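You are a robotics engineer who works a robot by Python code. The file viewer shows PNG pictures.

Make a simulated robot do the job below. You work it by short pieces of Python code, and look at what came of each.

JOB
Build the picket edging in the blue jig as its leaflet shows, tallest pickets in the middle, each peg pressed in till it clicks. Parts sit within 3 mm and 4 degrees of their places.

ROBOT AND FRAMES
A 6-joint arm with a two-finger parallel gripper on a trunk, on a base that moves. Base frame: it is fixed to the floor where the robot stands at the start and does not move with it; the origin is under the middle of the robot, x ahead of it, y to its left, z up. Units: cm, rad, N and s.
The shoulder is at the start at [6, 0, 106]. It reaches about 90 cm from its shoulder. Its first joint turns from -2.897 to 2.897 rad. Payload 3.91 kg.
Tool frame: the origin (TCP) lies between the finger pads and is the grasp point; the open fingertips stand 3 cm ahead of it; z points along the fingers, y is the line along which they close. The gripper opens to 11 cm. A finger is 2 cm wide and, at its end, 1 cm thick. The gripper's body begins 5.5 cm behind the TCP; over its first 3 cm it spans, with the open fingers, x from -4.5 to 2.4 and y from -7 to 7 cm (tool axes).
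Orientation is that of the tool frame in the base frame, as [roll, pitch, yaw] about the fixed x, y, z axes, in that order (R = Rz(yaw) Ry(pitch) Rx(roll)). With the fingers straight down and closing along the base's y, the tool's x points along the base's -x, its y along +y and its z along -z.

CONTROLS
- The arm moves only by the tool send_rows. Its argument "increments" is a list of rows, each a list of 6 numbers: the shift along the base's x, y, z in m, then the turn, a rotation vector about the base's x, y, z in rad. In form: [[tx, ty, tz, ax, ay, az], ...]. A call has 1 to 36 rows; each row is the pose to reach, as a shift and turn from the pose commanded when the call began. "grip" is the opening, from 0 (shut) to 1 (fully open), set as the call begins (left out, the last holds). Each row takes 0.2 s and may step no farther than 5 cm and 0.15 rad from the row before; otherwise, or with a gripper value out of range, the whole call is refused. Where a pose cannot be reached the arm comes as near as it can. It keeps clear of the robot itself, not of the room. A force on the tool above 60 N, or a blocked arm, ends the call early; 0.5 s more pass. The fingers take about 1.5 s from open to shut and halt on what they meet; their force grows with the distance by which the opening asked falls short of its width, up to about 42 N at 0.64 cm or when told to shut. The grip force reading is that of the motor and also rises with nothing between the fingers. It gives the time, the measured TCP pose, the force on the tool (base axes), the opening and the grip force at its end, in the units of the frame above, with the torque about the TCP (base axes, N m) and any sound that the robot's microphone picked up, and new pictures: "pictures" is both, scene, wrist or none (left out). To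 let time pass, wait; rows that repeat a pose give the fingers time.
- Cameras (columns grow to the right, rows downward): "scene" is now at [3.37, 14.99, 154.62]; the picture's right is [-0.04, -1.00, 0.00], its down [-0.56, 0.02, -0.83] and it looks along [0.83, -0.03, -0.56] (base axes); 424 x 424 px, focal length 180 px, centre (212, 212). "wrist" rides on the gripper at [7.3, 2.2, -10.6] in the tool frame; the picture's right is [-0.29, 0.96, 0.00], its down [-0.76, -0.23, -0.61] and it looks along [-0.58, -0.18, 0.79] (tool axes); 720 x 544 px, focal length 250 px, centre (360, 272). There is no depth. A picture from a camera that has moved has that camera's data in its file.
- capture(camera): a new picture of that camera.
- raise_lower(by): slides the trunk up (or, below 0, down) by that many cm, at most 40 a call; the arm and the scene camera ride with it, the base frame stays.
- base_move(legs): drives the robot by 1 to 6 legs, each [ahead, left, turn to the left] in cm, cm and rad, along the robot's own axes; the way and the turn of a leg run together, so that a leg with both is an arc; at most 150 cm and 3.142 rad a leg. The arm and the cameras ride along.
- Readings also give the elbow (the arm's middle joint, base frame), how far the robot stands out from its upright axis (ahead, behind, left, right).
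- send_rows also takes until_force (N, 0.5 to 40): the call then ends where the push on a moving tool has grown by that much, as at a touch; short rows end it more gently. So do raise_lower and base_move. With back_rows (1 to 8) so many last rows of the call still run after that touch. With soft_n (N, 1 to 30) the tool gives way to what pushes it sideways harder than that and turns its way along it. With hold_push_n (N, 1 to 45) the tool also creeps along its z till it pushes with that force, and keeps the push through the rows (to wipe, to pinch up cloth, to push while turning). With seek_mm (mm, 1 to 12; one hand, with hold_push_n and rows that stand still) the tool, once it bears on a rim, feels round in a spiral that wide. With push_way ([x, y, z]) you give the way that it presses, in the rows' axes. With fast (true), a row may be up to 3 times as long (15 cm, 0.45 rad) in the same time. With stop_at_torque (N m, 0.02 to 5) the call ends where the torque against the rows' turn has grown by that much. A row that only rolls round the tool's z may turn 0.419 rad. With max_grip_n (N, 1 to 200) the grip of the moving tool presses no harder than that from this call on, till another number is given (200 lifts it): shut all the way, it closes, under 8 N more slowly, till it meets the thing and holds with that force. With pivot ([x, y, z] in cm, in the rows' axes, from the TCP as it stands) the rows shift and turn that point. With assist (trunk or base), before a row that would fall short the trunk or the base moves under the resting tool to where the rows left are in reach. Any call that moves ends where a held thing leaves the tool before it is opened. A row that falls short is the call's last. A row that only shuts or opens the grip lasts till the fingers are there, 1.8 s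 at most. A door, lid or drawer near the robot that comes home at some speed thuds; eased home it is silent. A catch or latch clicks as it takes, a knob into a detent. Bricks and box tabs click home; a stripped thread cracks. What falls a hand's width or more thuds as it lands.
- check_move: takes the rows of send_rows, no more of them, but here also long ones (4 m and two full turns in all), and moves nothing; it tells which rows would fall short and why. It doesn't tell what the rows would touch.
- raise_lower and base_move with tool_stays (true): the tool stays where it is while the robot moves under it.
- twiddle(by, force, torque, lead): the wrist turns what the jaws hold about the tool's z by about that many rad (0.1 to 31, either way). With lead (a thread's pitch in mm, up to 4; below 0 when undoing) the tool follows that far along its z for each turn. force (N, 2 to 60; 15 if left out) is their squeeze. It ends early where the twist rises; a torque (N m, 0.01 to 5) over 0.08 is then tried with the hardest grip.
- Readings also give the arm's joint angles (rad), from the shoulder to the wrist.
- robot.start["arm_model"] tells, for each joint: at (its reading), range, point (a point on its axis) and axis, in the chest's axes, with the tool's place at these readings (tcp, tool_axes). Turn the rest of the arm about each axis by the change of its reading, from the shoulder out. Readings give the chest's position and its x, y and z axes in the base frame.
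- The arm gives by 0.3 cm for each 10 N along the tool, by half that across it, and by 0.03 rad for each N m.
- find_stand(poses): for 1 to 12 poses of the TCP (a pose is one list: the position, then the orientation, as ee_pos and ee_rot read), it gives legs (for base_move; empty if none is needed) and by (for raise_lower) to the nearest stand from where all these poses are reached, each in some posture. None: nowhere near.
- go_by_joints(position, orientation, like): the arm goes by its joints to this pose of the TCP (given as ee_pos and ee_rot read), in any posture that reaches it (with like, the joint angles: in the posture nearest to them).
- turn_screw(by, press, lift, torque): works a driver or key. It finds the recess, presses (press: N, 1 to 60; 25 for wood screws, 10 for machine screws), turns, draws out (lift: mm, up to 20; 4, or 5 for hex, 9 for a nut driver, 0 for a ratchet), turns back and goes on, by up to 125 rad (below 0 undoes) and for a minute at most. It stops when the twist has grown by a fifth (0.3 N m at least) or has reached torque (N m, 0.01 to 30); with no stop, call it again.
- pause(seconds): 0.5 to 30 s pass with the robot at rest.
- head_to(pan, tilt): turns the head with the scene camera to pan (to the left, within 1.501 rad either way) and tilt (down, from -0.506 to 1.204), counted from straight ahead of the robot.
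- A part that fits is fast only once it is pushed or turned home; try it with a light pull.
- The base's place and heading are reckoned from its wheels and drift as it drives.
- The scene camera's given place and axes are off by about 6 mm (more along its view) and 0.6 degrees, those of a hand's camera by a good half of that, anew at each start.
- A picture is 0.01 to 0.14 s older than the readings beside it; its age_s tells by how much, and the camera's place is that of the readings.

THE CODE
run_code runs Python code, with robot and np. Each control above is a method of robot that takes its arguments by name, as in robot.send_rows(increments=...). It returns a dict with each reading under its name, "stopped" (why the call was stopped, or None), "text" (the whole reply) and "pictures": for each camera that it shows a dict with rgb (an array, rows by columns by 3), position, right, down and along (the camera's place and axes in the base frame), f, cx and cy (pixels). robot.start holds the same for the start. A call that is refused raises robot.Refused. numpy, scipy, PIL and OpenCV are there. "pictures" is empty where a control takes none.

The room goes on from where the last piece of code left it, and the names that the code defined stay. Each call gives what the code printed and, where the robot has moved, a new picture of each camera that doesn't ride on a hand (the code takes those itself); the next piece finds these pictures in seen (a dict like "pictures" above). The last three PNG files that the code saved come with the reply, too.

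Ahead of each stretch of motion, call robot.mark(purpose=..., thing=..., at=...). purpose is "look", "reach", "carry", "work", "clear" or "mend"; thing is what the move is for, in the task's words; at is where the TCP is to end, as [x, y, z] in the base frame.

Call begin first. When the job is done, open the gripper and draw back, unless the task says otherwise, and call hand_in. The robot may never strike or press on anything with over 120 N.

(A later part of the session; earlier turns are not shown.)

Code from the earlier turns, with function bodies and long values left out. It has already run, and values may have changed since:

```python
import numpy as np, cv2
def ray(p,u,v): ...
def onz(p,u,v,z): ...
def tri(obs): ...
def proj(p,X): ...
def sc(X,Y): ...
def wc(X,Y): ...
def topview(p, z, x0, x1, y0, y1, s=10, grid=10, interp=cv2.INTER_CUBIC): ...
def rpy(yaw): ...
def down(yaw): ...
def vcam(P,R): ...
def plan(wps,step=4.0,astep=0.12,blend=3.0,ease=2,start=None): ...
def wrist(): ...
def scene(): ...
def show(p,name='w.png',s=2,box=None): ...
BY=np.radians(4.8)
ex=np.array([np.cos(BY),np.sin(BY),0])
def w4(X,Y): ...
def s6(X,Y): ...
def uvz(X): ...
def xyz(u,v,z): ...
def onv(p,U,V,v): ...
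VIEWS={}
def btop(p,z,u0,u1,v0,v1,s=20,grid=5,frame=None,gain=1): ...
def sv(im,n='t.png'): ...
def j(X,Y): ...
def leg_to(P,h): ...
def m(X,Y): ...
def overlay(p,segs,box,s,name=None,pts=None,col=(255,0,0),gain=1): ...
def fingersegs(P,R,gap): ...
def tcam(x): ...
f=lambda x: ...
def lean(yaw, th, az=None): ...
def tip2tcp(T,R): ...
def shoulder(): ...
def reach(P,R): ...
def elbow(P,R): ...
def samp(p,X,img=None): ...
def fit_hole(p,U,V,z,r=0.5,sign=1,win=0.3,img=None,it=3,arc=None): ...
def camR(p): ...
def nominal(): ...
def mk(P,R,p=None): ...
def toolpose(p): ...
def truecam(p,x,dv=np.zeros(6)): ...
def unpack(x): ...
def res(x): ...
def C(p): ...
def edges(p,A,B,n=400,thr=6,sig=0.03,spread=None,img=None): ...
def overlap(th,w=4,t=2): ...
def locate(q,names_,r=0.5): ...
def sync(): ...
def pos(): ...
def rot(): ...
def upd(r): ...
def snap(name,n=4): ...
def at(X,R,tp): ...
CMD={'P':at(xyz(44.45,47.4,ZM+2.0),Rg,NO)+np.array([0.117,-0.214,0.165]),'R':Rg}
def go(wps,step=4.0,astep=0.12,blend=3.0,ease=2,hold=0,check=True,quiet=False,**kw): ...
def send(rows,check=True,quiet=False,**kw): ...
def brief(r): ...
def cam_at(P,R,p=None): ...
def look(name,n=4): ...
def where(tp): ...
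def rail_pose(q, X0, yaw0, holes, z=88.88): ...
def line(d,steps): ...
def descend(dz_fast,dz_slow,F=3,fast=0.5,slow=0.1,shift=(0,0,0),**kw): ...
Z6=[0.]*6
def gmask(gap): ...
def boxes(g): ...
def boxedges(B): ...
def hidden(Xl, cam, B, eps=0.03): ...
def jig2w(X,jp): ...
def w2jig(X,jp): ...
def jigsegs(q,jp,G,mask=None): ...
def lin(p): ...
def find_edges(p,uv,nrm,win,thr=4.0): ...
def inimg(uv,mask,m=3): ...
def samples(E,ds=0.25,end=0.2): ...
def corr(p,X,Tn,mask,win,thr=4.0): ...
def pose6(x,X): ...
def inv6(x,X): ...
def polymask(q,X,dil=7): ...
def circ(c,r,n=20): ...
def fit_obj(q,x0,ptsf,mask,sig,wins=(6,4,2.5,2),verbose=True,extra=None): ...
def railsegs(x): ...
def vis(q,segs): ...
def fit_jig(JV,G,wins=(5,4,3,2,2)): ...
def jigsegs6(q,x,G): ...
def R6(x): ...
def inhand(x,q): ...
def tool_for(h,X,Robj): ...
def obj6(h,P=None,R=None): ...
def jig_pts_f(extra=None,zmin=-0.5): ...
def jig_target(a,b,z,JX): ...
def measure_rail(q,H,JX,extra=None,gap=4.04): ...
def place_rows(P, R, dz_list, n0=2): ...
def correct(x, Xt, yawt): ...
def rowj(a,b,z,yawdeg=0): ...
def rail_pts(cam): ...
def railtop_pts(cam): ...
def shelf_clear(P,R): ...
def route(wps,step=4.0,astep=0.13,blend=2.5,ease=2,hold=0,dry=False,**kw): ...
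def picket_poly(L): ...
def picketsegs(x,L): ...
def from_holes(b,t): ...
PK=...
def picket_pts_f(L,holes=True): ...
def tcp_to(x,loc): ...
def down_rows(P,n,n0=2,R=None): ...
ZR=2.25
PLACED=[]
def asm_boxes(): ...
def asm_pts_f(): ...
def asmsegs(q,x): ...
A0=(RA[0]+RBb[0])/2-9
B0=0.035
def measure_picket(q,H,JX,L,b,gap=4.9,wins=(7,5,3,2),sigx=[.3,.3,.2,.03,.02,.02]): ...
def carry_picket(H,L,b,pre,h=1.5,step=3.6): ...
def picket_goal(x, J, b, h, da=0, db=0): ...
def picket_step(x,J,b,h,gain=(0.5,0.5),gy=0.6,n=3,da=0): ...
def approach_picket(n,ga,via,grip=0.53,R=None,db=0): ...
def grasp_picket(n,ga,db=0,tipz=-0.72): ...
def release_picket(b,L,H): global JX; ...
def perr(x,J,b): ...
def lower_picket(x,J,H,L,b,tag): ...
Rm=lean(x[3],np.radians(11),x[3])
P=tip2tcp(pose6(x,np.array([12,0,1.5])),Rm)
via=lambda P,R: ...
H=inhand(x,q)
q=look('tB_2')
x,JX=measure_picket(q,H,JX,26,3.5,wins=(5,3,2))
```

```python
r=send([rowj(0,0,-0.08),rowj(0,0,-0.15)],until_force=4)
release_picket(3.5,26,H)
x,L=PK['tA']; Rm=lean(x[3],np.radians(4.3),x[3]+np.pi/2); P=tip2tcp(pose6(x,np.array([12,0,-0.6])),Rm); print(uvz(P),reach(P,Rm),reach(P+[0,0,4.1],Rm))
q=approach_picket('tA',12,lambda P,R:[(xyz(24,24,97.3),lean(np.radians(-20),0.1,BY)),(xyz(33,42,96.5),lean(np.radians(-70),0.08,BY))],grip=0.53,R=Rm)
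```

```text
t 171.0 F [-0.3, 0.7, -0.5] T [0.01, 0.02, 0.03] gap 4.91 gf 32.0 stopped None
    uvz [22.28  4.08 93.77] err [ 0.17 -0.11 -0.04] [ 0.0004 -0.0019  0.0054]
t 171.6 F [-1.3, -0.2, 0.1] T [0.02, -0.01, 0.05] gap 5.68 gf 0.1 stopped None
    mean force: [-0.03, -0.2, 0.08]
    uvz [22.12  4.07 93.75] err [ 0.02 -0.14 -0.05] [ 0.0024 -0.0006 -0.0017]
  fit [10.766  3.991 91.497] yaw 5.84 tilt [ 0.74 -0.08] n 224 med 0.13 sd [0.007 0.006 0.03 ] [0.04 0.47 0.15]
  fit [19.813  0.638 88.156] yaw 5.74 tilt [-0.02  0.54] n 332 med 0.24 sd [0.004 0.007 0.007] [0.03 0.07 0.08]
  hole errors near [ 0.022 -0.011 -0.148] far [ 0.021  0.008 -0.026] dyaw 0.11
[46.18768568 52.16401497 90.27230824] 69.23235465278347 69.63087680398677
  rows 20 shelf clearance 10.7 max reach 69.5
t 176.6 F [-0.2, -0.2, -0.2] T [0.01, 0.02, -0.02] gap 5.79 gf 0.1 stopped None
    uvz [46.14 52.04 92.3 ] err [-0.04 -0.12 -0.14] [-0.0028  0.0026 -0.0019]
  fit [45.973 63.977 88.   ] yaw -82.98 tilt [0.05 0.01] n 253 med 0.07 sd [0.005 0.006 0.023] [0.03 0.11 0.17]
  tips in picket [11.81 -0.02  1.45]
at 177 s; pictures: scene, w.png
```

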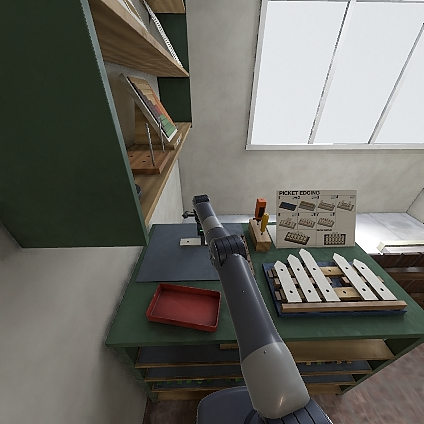

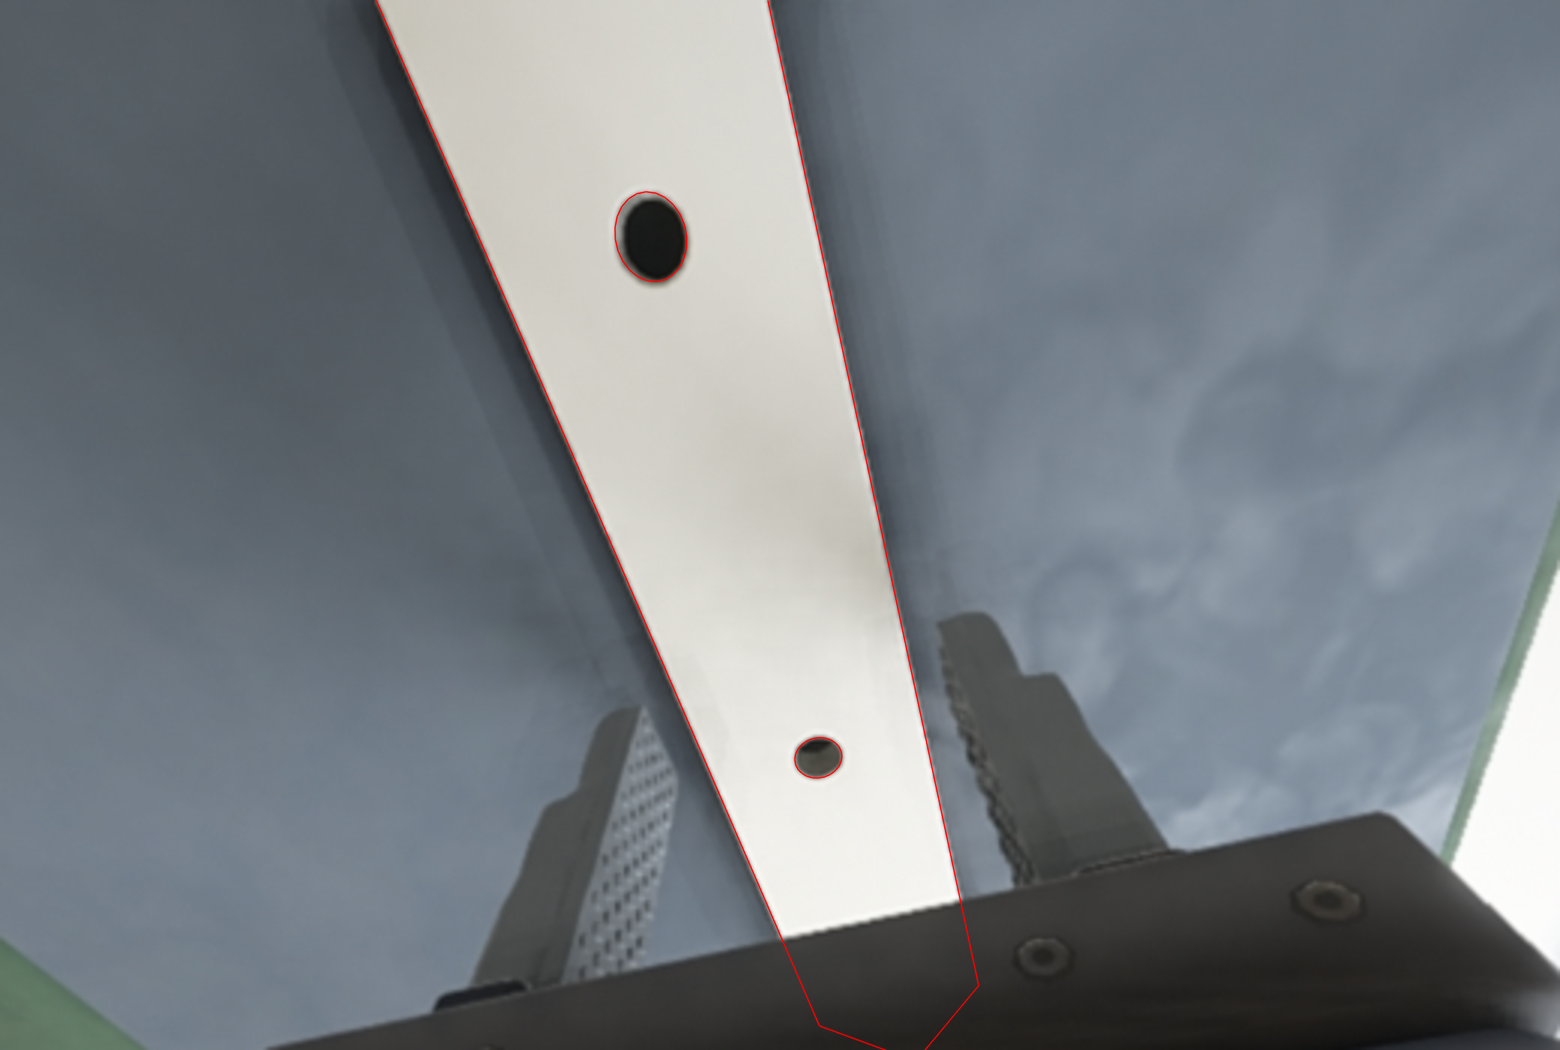

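```python
H=grasp_picket('tA',12,db=0.0,tipz=-0.68)
robot.mark(purpose='carry',thing='tall picket',at=list(CMD['P']+[0,0,3]))
r=go([(CMD['P']+[0,0,3.0]-0.3*ex,None)],step=1.5,ease=1)
q=look('tA_up'); x=fit_obj(q,obj6(H),picket_pts_f(26),gmask(4.95),np.array([.3,.3,.3,.03,.02,.06]),wins=(7,4,2))
overlay(q,vis(q,picketsegs(x,26)),(100,0,620,350),3,'w.png');
print('roll in hand',np.degrees(obj6(inhand(x,q),CMD['P'],down(0))[3:]), 'before lift',np.degrees(obj6(H,CMD['P'],down(0))[3:]))
```

```text
t 178.3 F [0.4, 0.3, 0.9] T [-0.03, 0.05, -0.04] gap 5.79 gf 0.0 stopped None
    uvz [46.08 51.85 90.26] err [-0.12 -0.14 -0.04] [-0.0037  0.0031 -0.0014]
  fit [45.946 63.966 87.946] yaw -82.97 tilt [ 0.02 -0.04] n 216 med 0.08 sd [0.005 0.005 0.021] [0.03 0.11 0.16]
  tips [11.99  0.02 -0.63]
t 179.2 F [-1.3, 0.0, 1.5] T [0.05, 0.07, 0.07] gap 4.94 gf 32.5 stopped None
    mean force: [-0.17, 0.29, 0.46]
    uvz [46.07 51.81 90.25] err [-0.13 -0.18 -0.05] [-0.0045  0.0016 -0.0015]
  fit [45.943 63.984 87.968] yaw -82.91 tilt [ 0.02 -0.1 ] n 179 med 0.08 sd [0.006 0.005 0.026] [0.04 0.15 0.26]
t 180.3 F [-0.6, -0.2, -1.6] T [-0.01, -0.01, -0.01] gap 4.94 gf 32.4 stopped None
    uvz [45.83 51.94 93.41] err [-0.08 -0.04  0.11] [-0.0038 -0.0001 -0.0018]
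  fit [45.641 63.988 90.958] yaw -82.89 tilt [ 0.05 -0.64] n 179 med 0.09 sd [0.007 0.006 0.03 ] [0.04 0.2  0.66]
roll in hand [ 0.04996367 -3.65956353 -0.02398639] before lift [ 3.67973771e-02 -4.30000000e+00  2.34180005e-15]
at 180 s; pictures: scene, a.png, w.png
```

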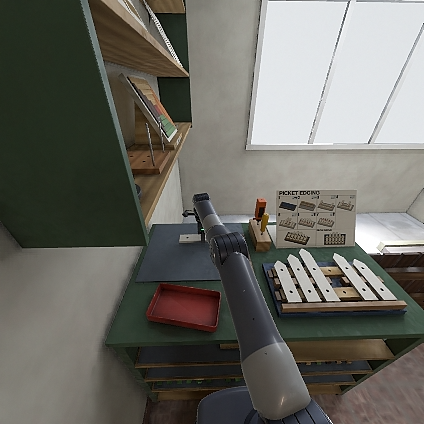

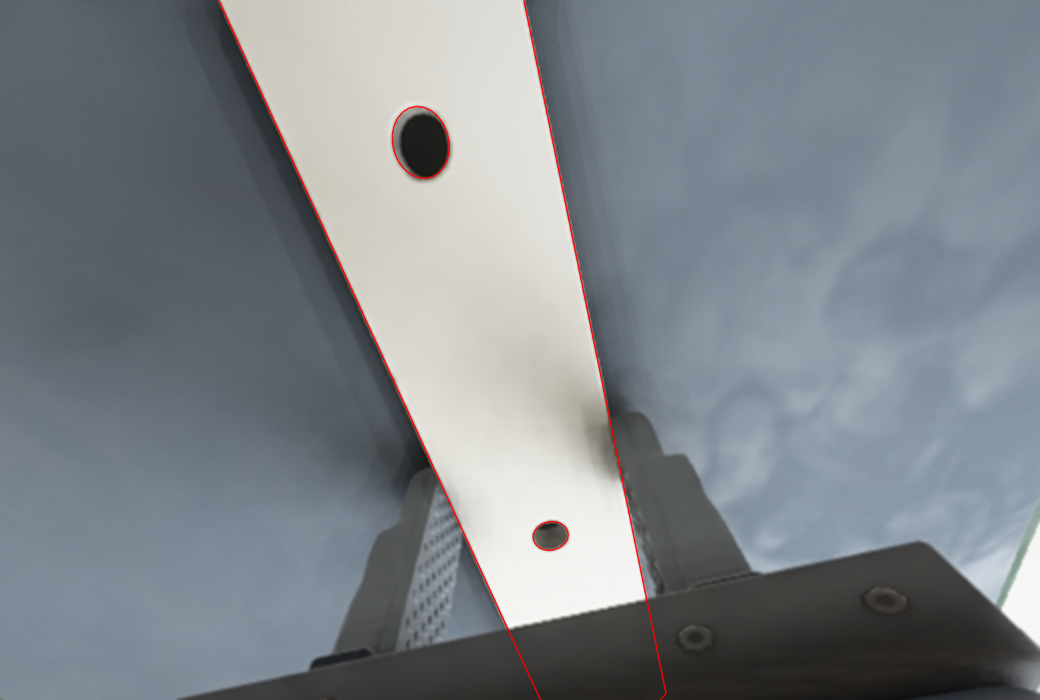

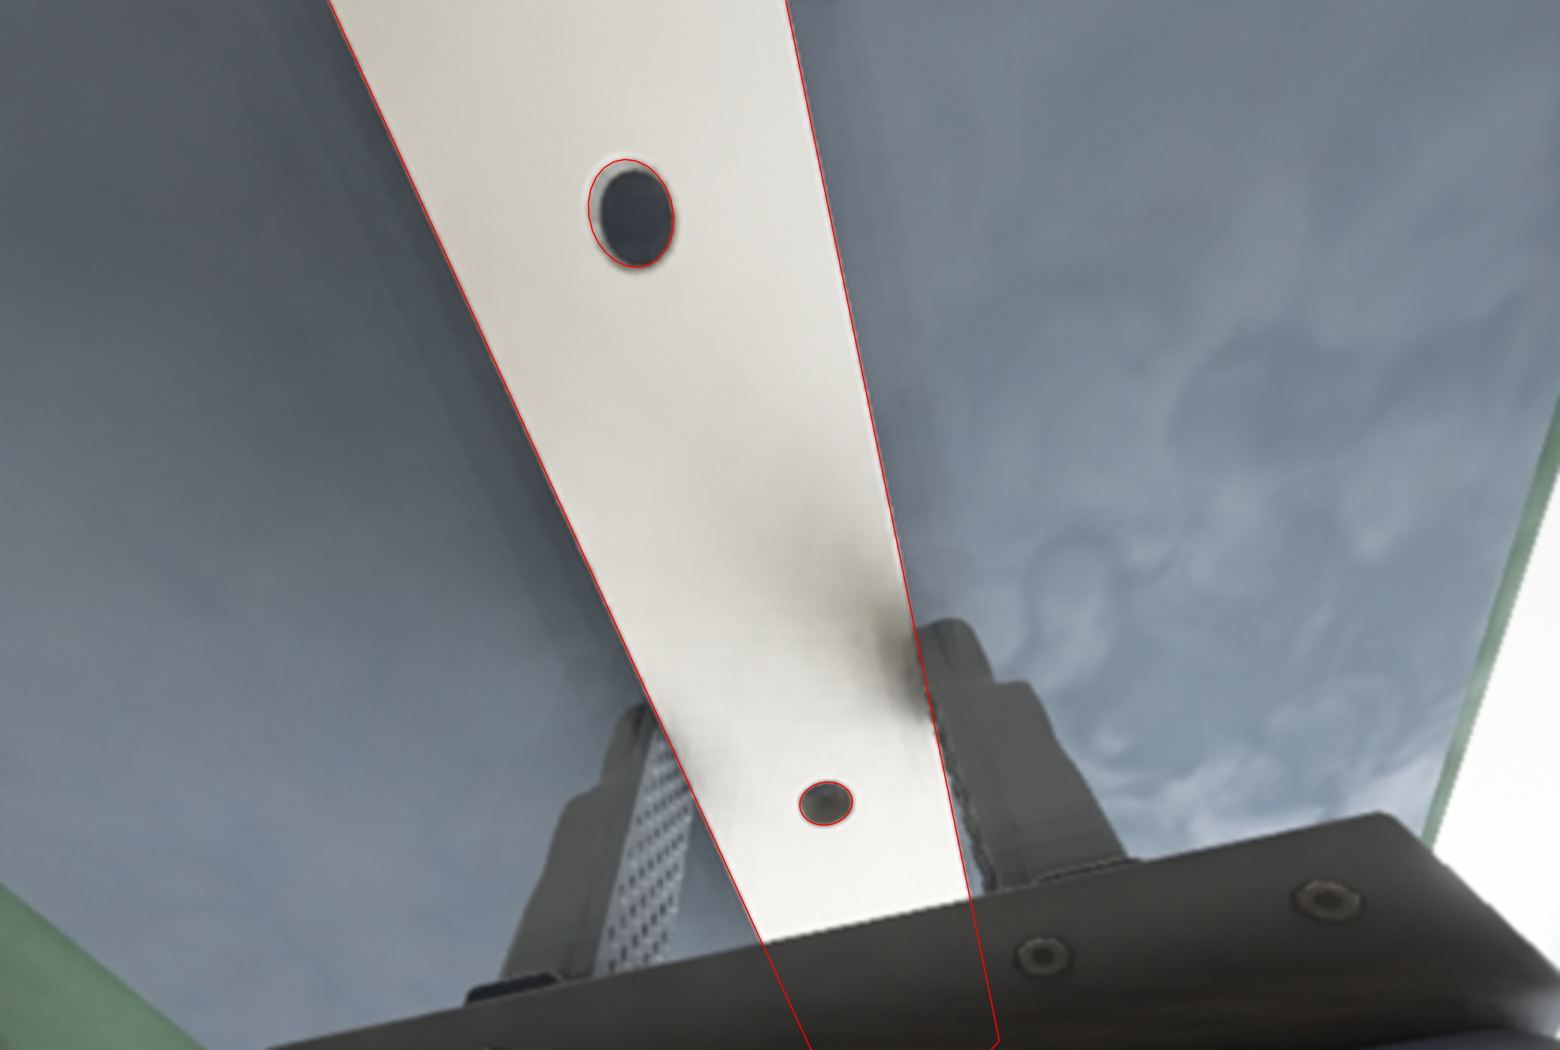

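```python
OFF={17.5:(-0.013,-0.02),-17.5:(-0.046,0.085),-10.5:(0.07,-0.04),10.5:(0.03,-0.125),3.5:(0.02,-0.02)}
_asm0=asm_pts_f
def asm_pts_f():
    f0=_asm0(); occ=np.array([[-9,-9+L,b-2.5,b+2.5,ZR,ZR+1.2] for b,L in PLACED]).reshape(-1,6)
    def f(cam):
        X,Tn,_=f0(cam); X=[X];Tn=[Tn]
        for b,L in PLACED:
            o=np.array([A0+OFF[b][0],B0+b+OFF[b][1],ZR+1.2]); Xp,Tp,_=picket_pts_f(L)(cam-o); k=Xp[:,2]>-0.1; X.append(Xp[k]+o);Tn.append(Tp[k])
        X=np.concatenate(X); return X,np.concatenate(Tn),np.zeros(len(X))
    return f
xx=x.copy(); xx[4:]=[0,np.radians(-0.3)]; H=inhand(xx,q)
JX=np.r_[xyz(19.82,0.62,88.1),np.radians(5.55),0,0]
r=carry_picket(H,26,-3.5,lambda Pt,Rt:[(xyz(43,52,96.5),lean(np.radians(-76),0.075,BY+0.15)),(xyz(25,44,97.3),Rt),(xyz(22.8,32,97.3),Rt)],h=1.15,step=3.8)
q=look('tA_hover'); x,JX=measure_picket(q,H,JX,26,-3.5); H=inhand(x,q)
```

```text
rows 28 shelf clearance 8.9 max reach 68.5
t 186.8 F [-0.3, -0.5, 0.2] T [-0.03, 0.0, 0.0] gap 4.94 gf 32.7 stopped None
    uvz [22.75 -3.15 95.11] err [-0.09 -0.16  0.08] [ 0.0005 -0.0039 -0.0048]
  fit [10.84  -2.98  92.695] yaw 5.53 tilt [0.8  0.06] n 179 med 0.15 sd [0.006 0.007 0.031] [0.04 0.59 0.19]
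  fit [19.949  0.712 88.083] yaw 5.81 tilt [-0.2   0.04] n 655 med 0.21 sd [0.003 0.003 0.003] [0.01 0.02 0.03]
  hole errors near [-0.145 -0.08   1.147] far [-0.145 -0.128  1.161] dyaw -0.28
at 187 s; pictures: scene, w.png
```

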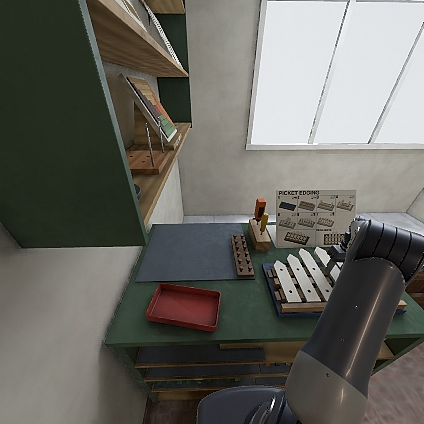

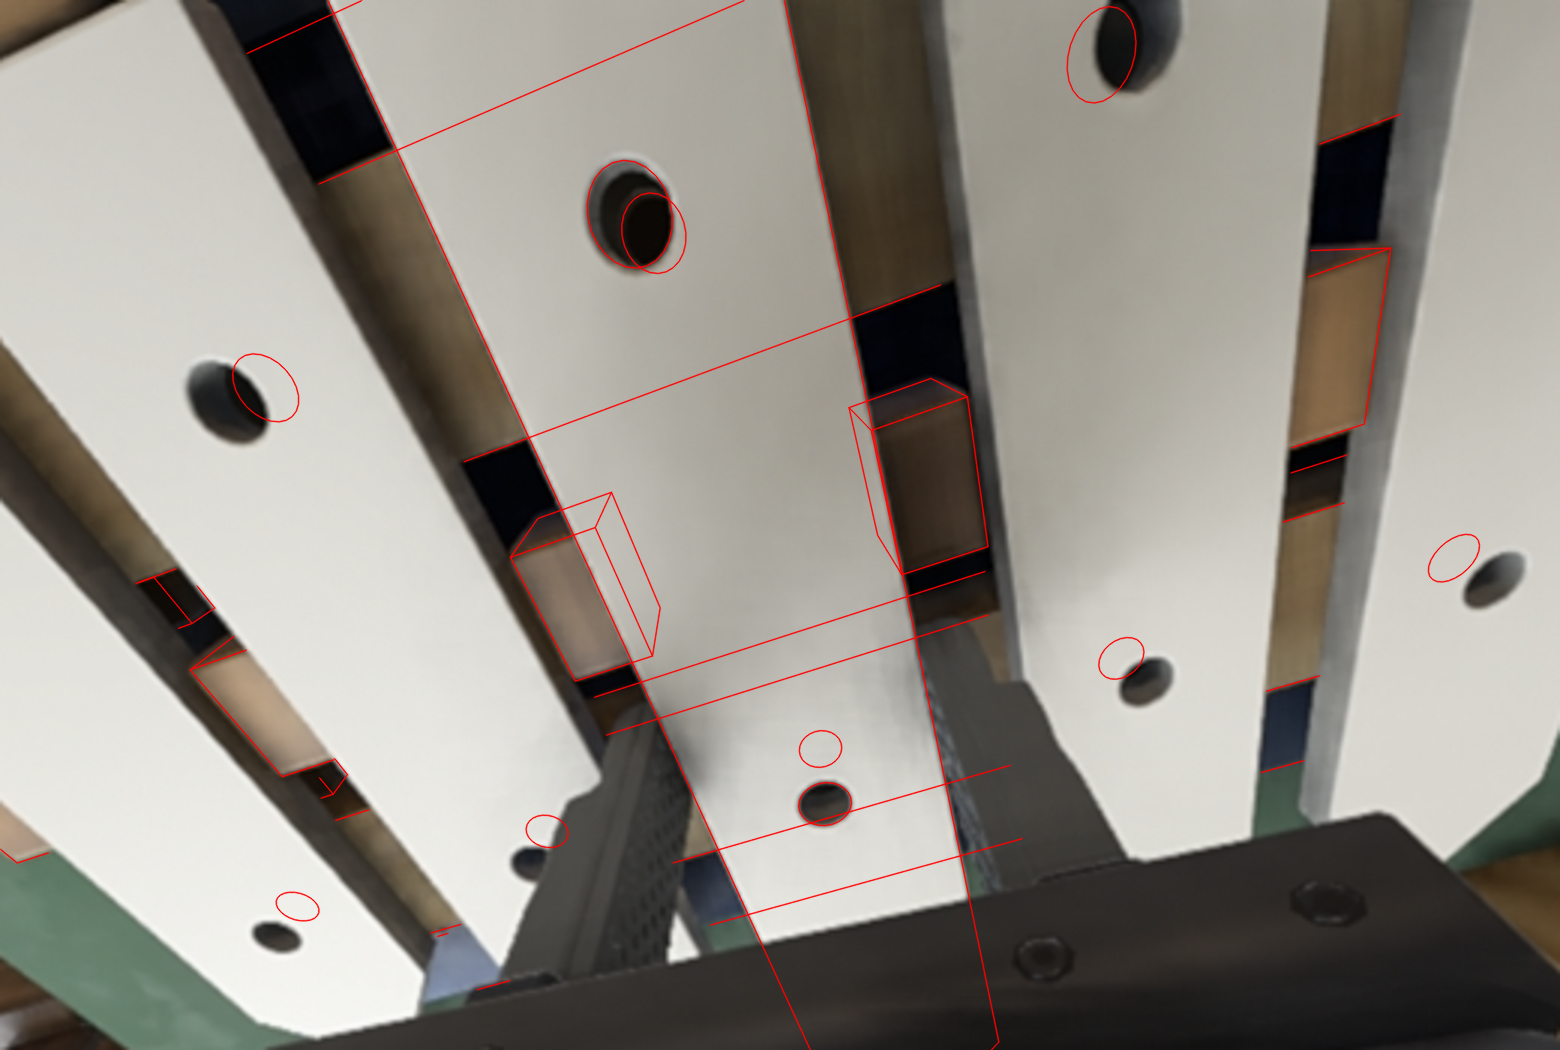

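```python
import inspect
robot.mark(purpose='carry',thing='tall picket',at=list(CMD['P']+[0,0,-1.15]))
print(perr(x,JX,-3.5))
r=send(picket_step(x,JX,-3.51,0.1,gain=(0.8,0.7),gy=0.5,n=5),until_force=4)
q=look('tB_2'); x,JX=measure_picket(q,H,JX,26,-3.5,wins=(5,3,2)); print(perr(x,JX,-3.5))
```

```text
[-0.14538621 -0.10399718  1.15363892]
t 188.1 F [-0.2, 0.2, -1.0] T [-0.01, -0.02, 0.0] gap 4.94 gf 32.8 stopped None
    uvz [22.8  -3.08 94.05] err [-0.15 -0.16  0.07] [ 0.0023 -0.0008 -0.0057]
  fit [10.957 -2.939 91.647] yaw 5.69 tilt [1.17 0.12] n 179 med 0.14 sd [0.006 0.007 0.032] [0.04 0.58 0.19]
  fit [19.778  0.687 88.018] yaw 5.94 tilt [-0.22  0.03] n 605 med 0.21 sd [0.003 0.003 0.003] [0.01 0.02 0.03]
  hole errors near [0.136 0.013 0.162] far [ 0.136 -0.03   0.17 ] dyaw -0.25
[ 0.13602803 -0.00842091  0.16569215]
at 188 s; pictures: scene, w.png
```

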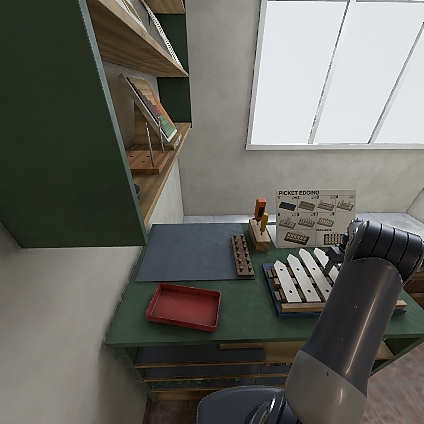

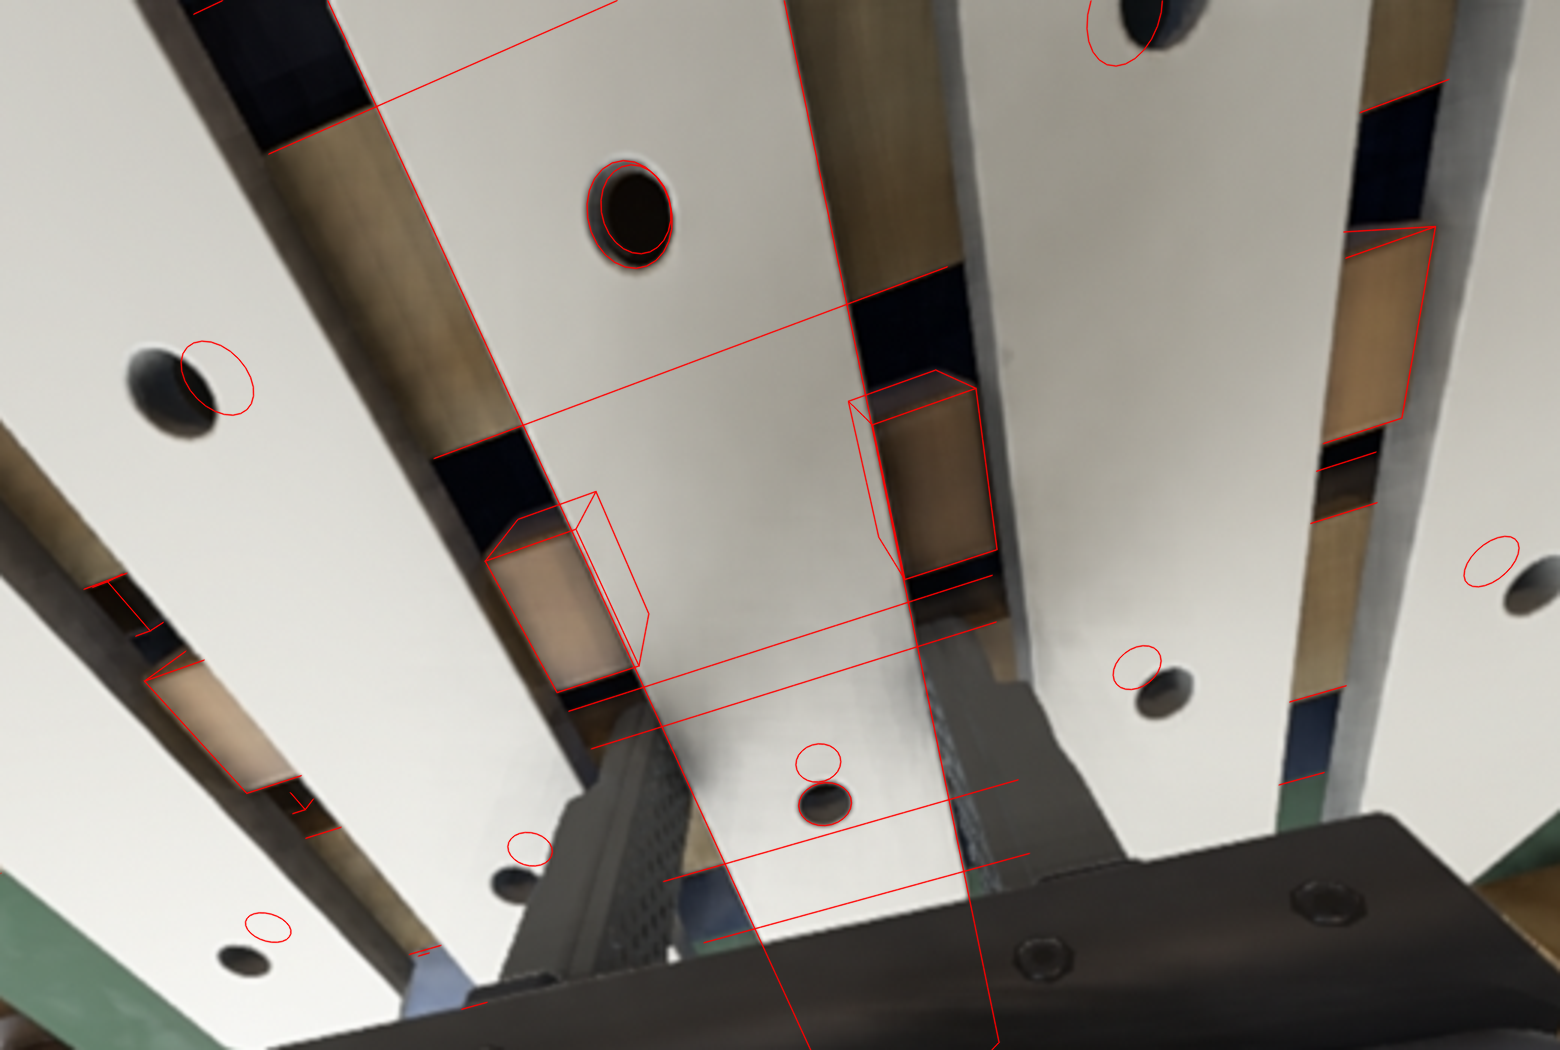

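```python
r=send(picket_step(x,JX,-3.52,0.0,gain=(0.5,0.6),gy=0.4,n=2),until_force=4)
q=look('tB_3'); x,JX=measure_picket(q,H,JX,26,-3.5,wins=(4,3,2)); print(perr(x,JX,-3.5))
```

```text
t 188.8 F [0.1, 0.6, 2.1] T [-0.05, -0.04, -0.03] gap 4.94 gf 32.5 stopped None
    uvz [23.03 -3.19 93.93] err [ 0.15 -0.24  0.11] [ 0.0025 -0.0049  0.0007]
  fit [10.889 -2.965 91.481] yaw 5.8 tilt [1.25 0.12] n 179 med 0.15 sd [0.006 0.007 0.032] [0.05 0.58 0.19]
  fit [19.734  0.746 88.012] yaw 5.96 tilt [-0.19  0.08] n 601 med 0.19 sd [0.003 0.003 0.003] [0.01 0.02 0.03]
  hole errors near [ 0.107 -0.058 -0.001] far [ 0.107 -0.086  0.018] dyaw -0.16
[ 0.10744192 -0.07154993  0.00868991]
at 189 s; pictures: scene, w.png
```

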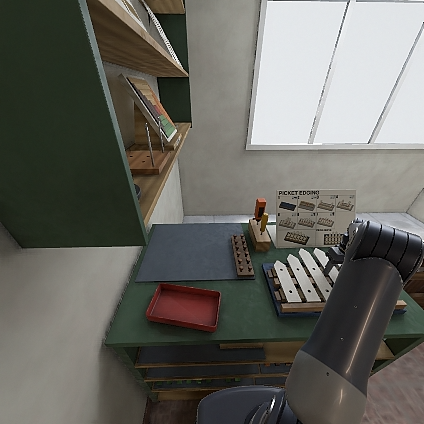

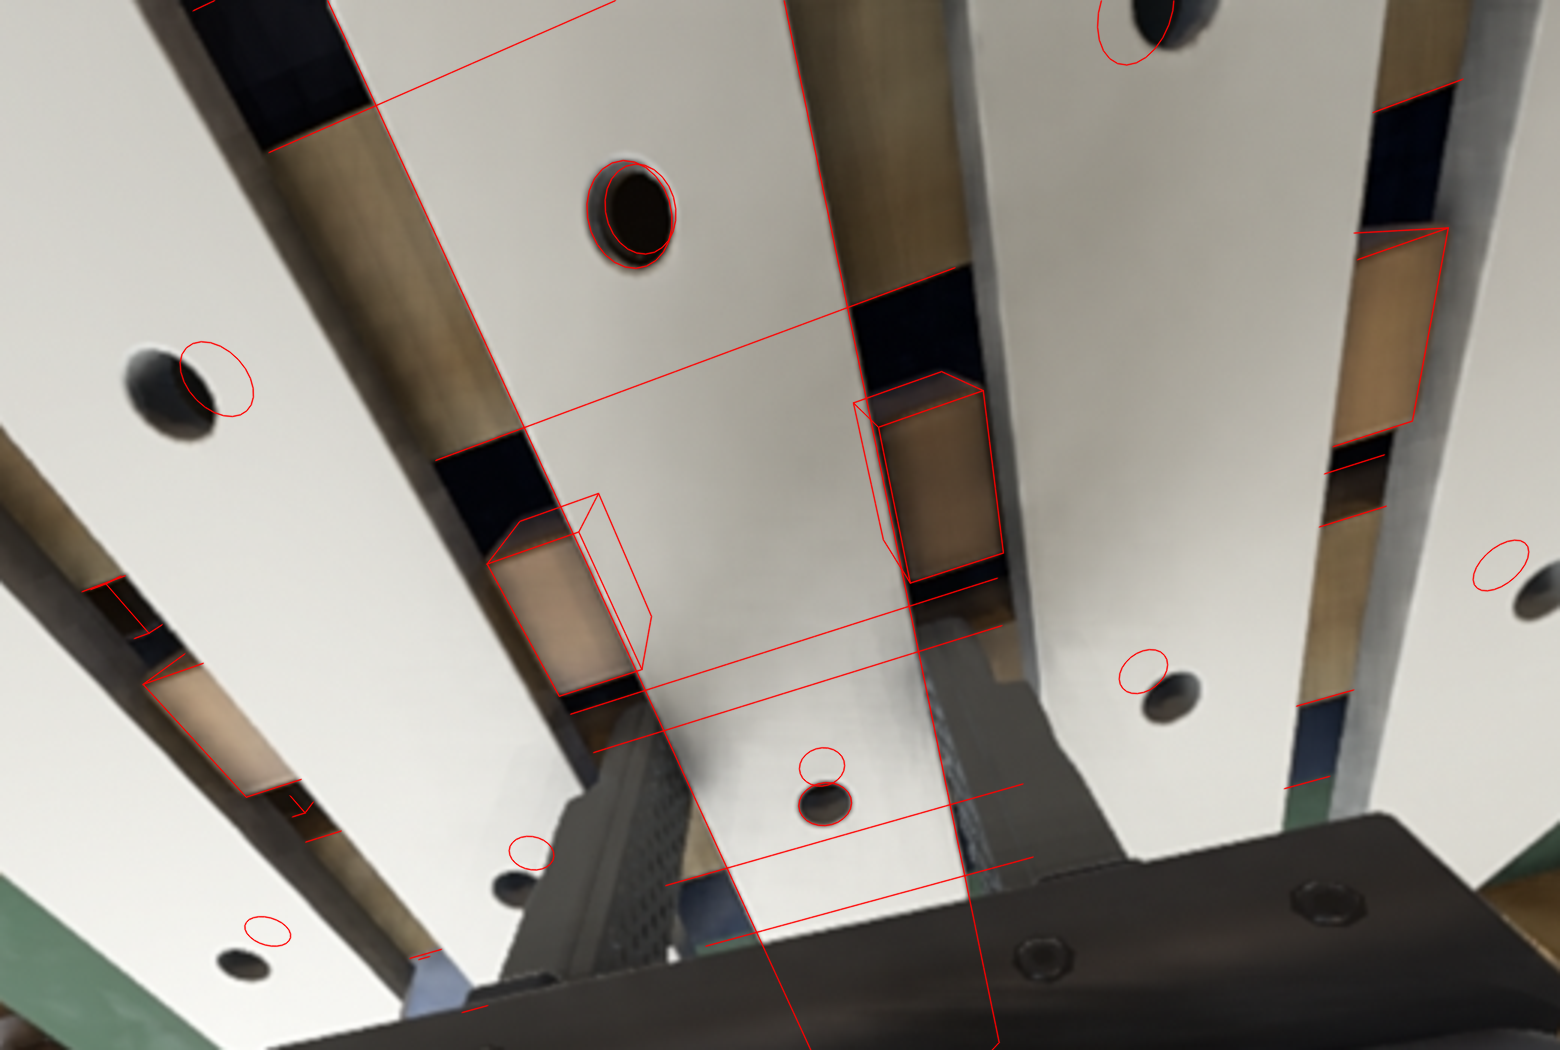

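```python
r=send([rowj(-0.08,0.015,0)],until_force=4)
q=look('tB_4'); x,JX=measure_picket(q,H,JX,26,-3.5,wins=(4,3,2)); print(perr(x,JX,-3.5))
```

```text
t 189.5 F [1.2, -0.4, 2.3] T [-0.02, -0.13, -0.01] gap 4.94 gf 32.7 stopped None
    uvz [22.85 -3.07 93.91] err [ 0.05 -0.15  0.1 ] [-0.0005 -0.005   0.0023]
  fit [10.809 -2.951 91.483] yaw 5.8 tilt [1.28 0.14] n 179 med 0.14 sd [0.006 0.007 0.032] [0.05 0.58 0.19]
  fit [19.742  0.781 88.04 ] yaw 5.56 tilt [-0.12  0.26] n 603 med 0.2 sd [0.003 0.003 0.003] [0.01 0.02 0.03]
  hole errors near [ 0.038 -0.109 -0.037] far [ 0.037 -0.067  0.008] dyaw 0.24
[ 0.03757793 -0.08765305 -0.01445578]
at 189 s; pictures: scene, w.png
```

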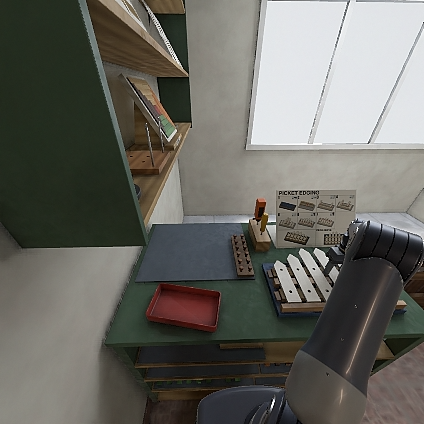

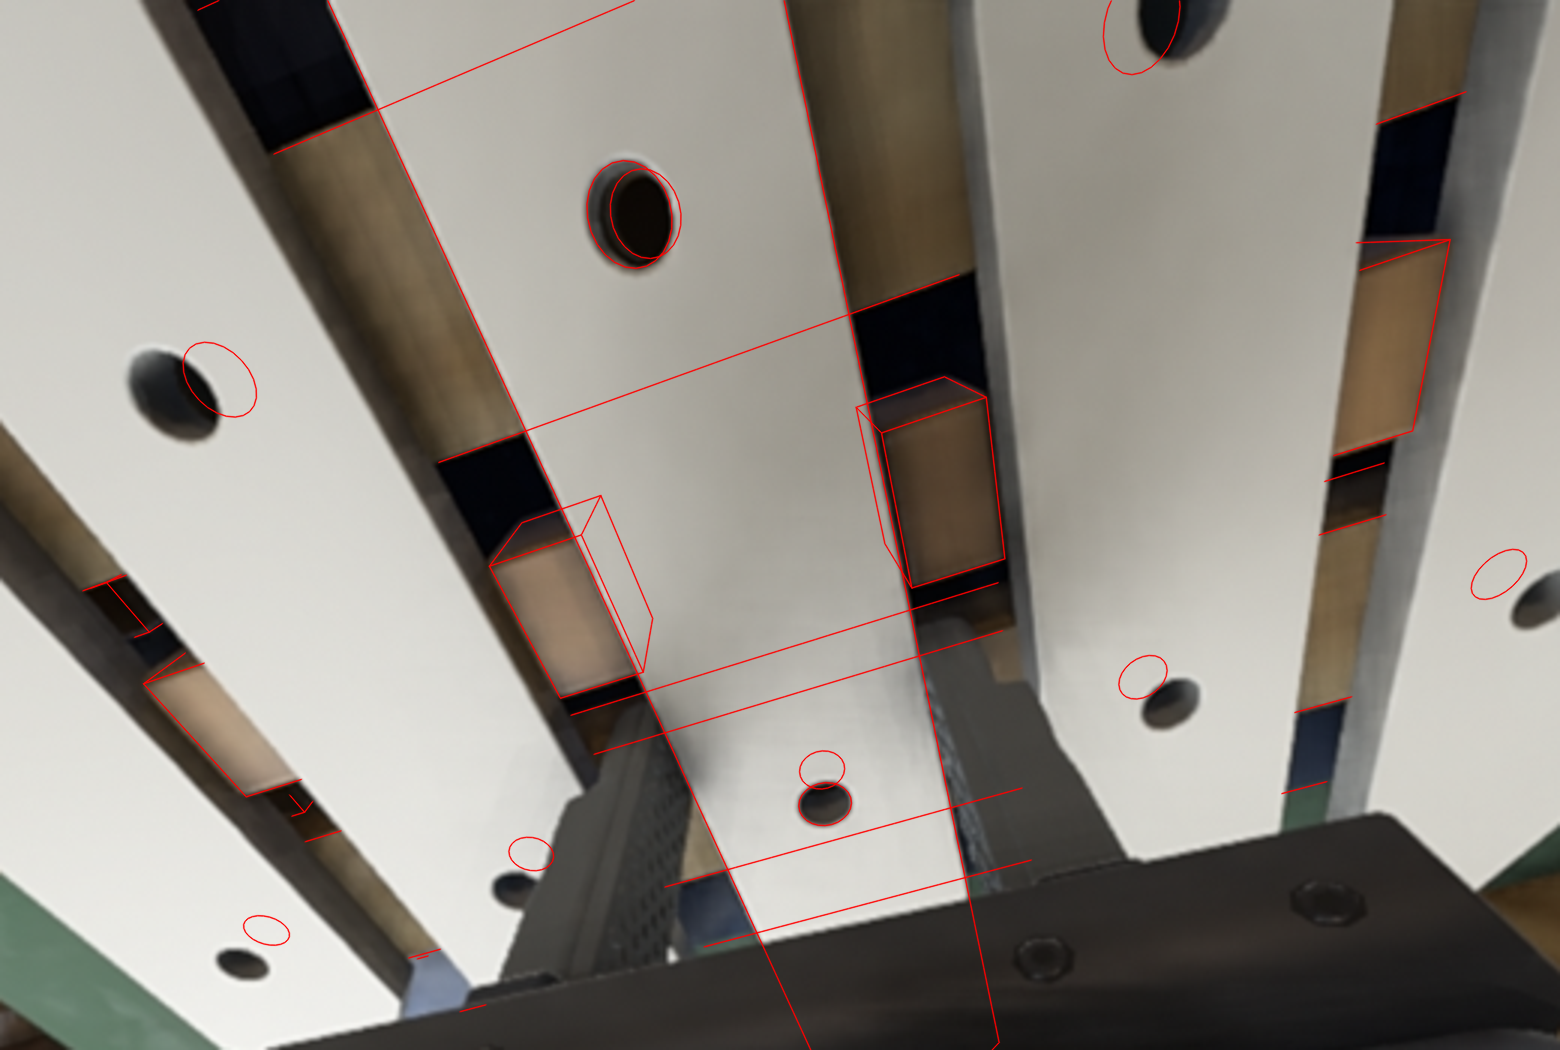

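```python
robot.mark(purpose='clear',thing='tall picket',at=list(CMD['P']+[0,0,3]))
r=send([Z6],grip=0.515)
q=look('rel-3.5'); x,JX=measure_picket(q,H,JX,26,-3.5,gap=5.7,wins=(4,3,2)); e=perr(x,JX,-3.5); print(e)
OFF[-3.5]=(round(e[0],3),round(e[1],3)); PLACED.append((-3.5,26))
print(VIEWS.keys())
```

```text
t 190.0 F [-0.1, 1.6, 4.0] T [-0.13, -0.01, -0.04] gap 5.59 gf 0.2 stopped None
    mean force: [-0.16, 1.38, 3.5]
    uvz [22.91 -3.04 93.84] err [ 0.1  -0.11  0.02] [-0.0005 -0.0059  0.0017]
  fit [10.829 -3.053 91.514] yaw 5.57 tilt [1.2  0.28] n 213 med 0.14 sd [0.006 0.006 0.031] [0.04 0.56 0.18]
  fit [19.789  0.631 88.054] yaw 5.5 tilt [-0.03  0.35] n 588 med 0.17 sd [0.003 0.003 0.002] [0.01 0.02 0.03]
  hole errors near [ 0.009 -0.079 -0.031] far [ 0.009 -0.068  0.001] dyaw 0.06
[ 0.00899936 -0.073622   -0.01502259]
dict_keys(['jig0', 'mat0', 'rail_pre', 'w0', 'rail_pre2', 'a', 'b', 'c', 'd', 'e', 'f', 'g', 'h', 'i', 'j', 'railB_hover', 'railB_low', 'railB_in', 'railB_2', 'railB_3', 'railB_4', 'railB_5', 'railB_done', 'r2_hook', 'r2_dragged', 'r2_pre', 'r2_down', 'r2_up', 'railA_hover', 'railA_low', 'railA_2', 'railA_3', 'jig_rails', 'sB_pre', 'sB_low', 'sB_in', 'sB_grip', 'sB_hover', 'sB_2', 'sB_3', 'sB_4', 'sB_5', 'sB_rel', 'sA_pre', 'sA_in', 'sA_grip', 'sA_hover', 'sA_2', 'sA_3', 'rel-17.5', 'mA_pre', 'mA_in', 'mA_grip', 'mA_hover', 'mA_2', 'mA_3', 'rel-10.5', 'mB_pre', 'mB_in', 'mB_grip', 'mB_hover', 'mB_1', 'mB_2', 'mB_3', 'rel10.5', 'tB_pre', 'tB_in', 'tB_grip', 'tB_hover', 'tB_2', 'rel3.5', 'tA_pre', 'tA_in', 'tA_grip', 'tA_up', 'tA_hover', 'tB_3', 'tB_4', 'rel-3.5'])
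at 190 s; pictures: scene, w.png
```

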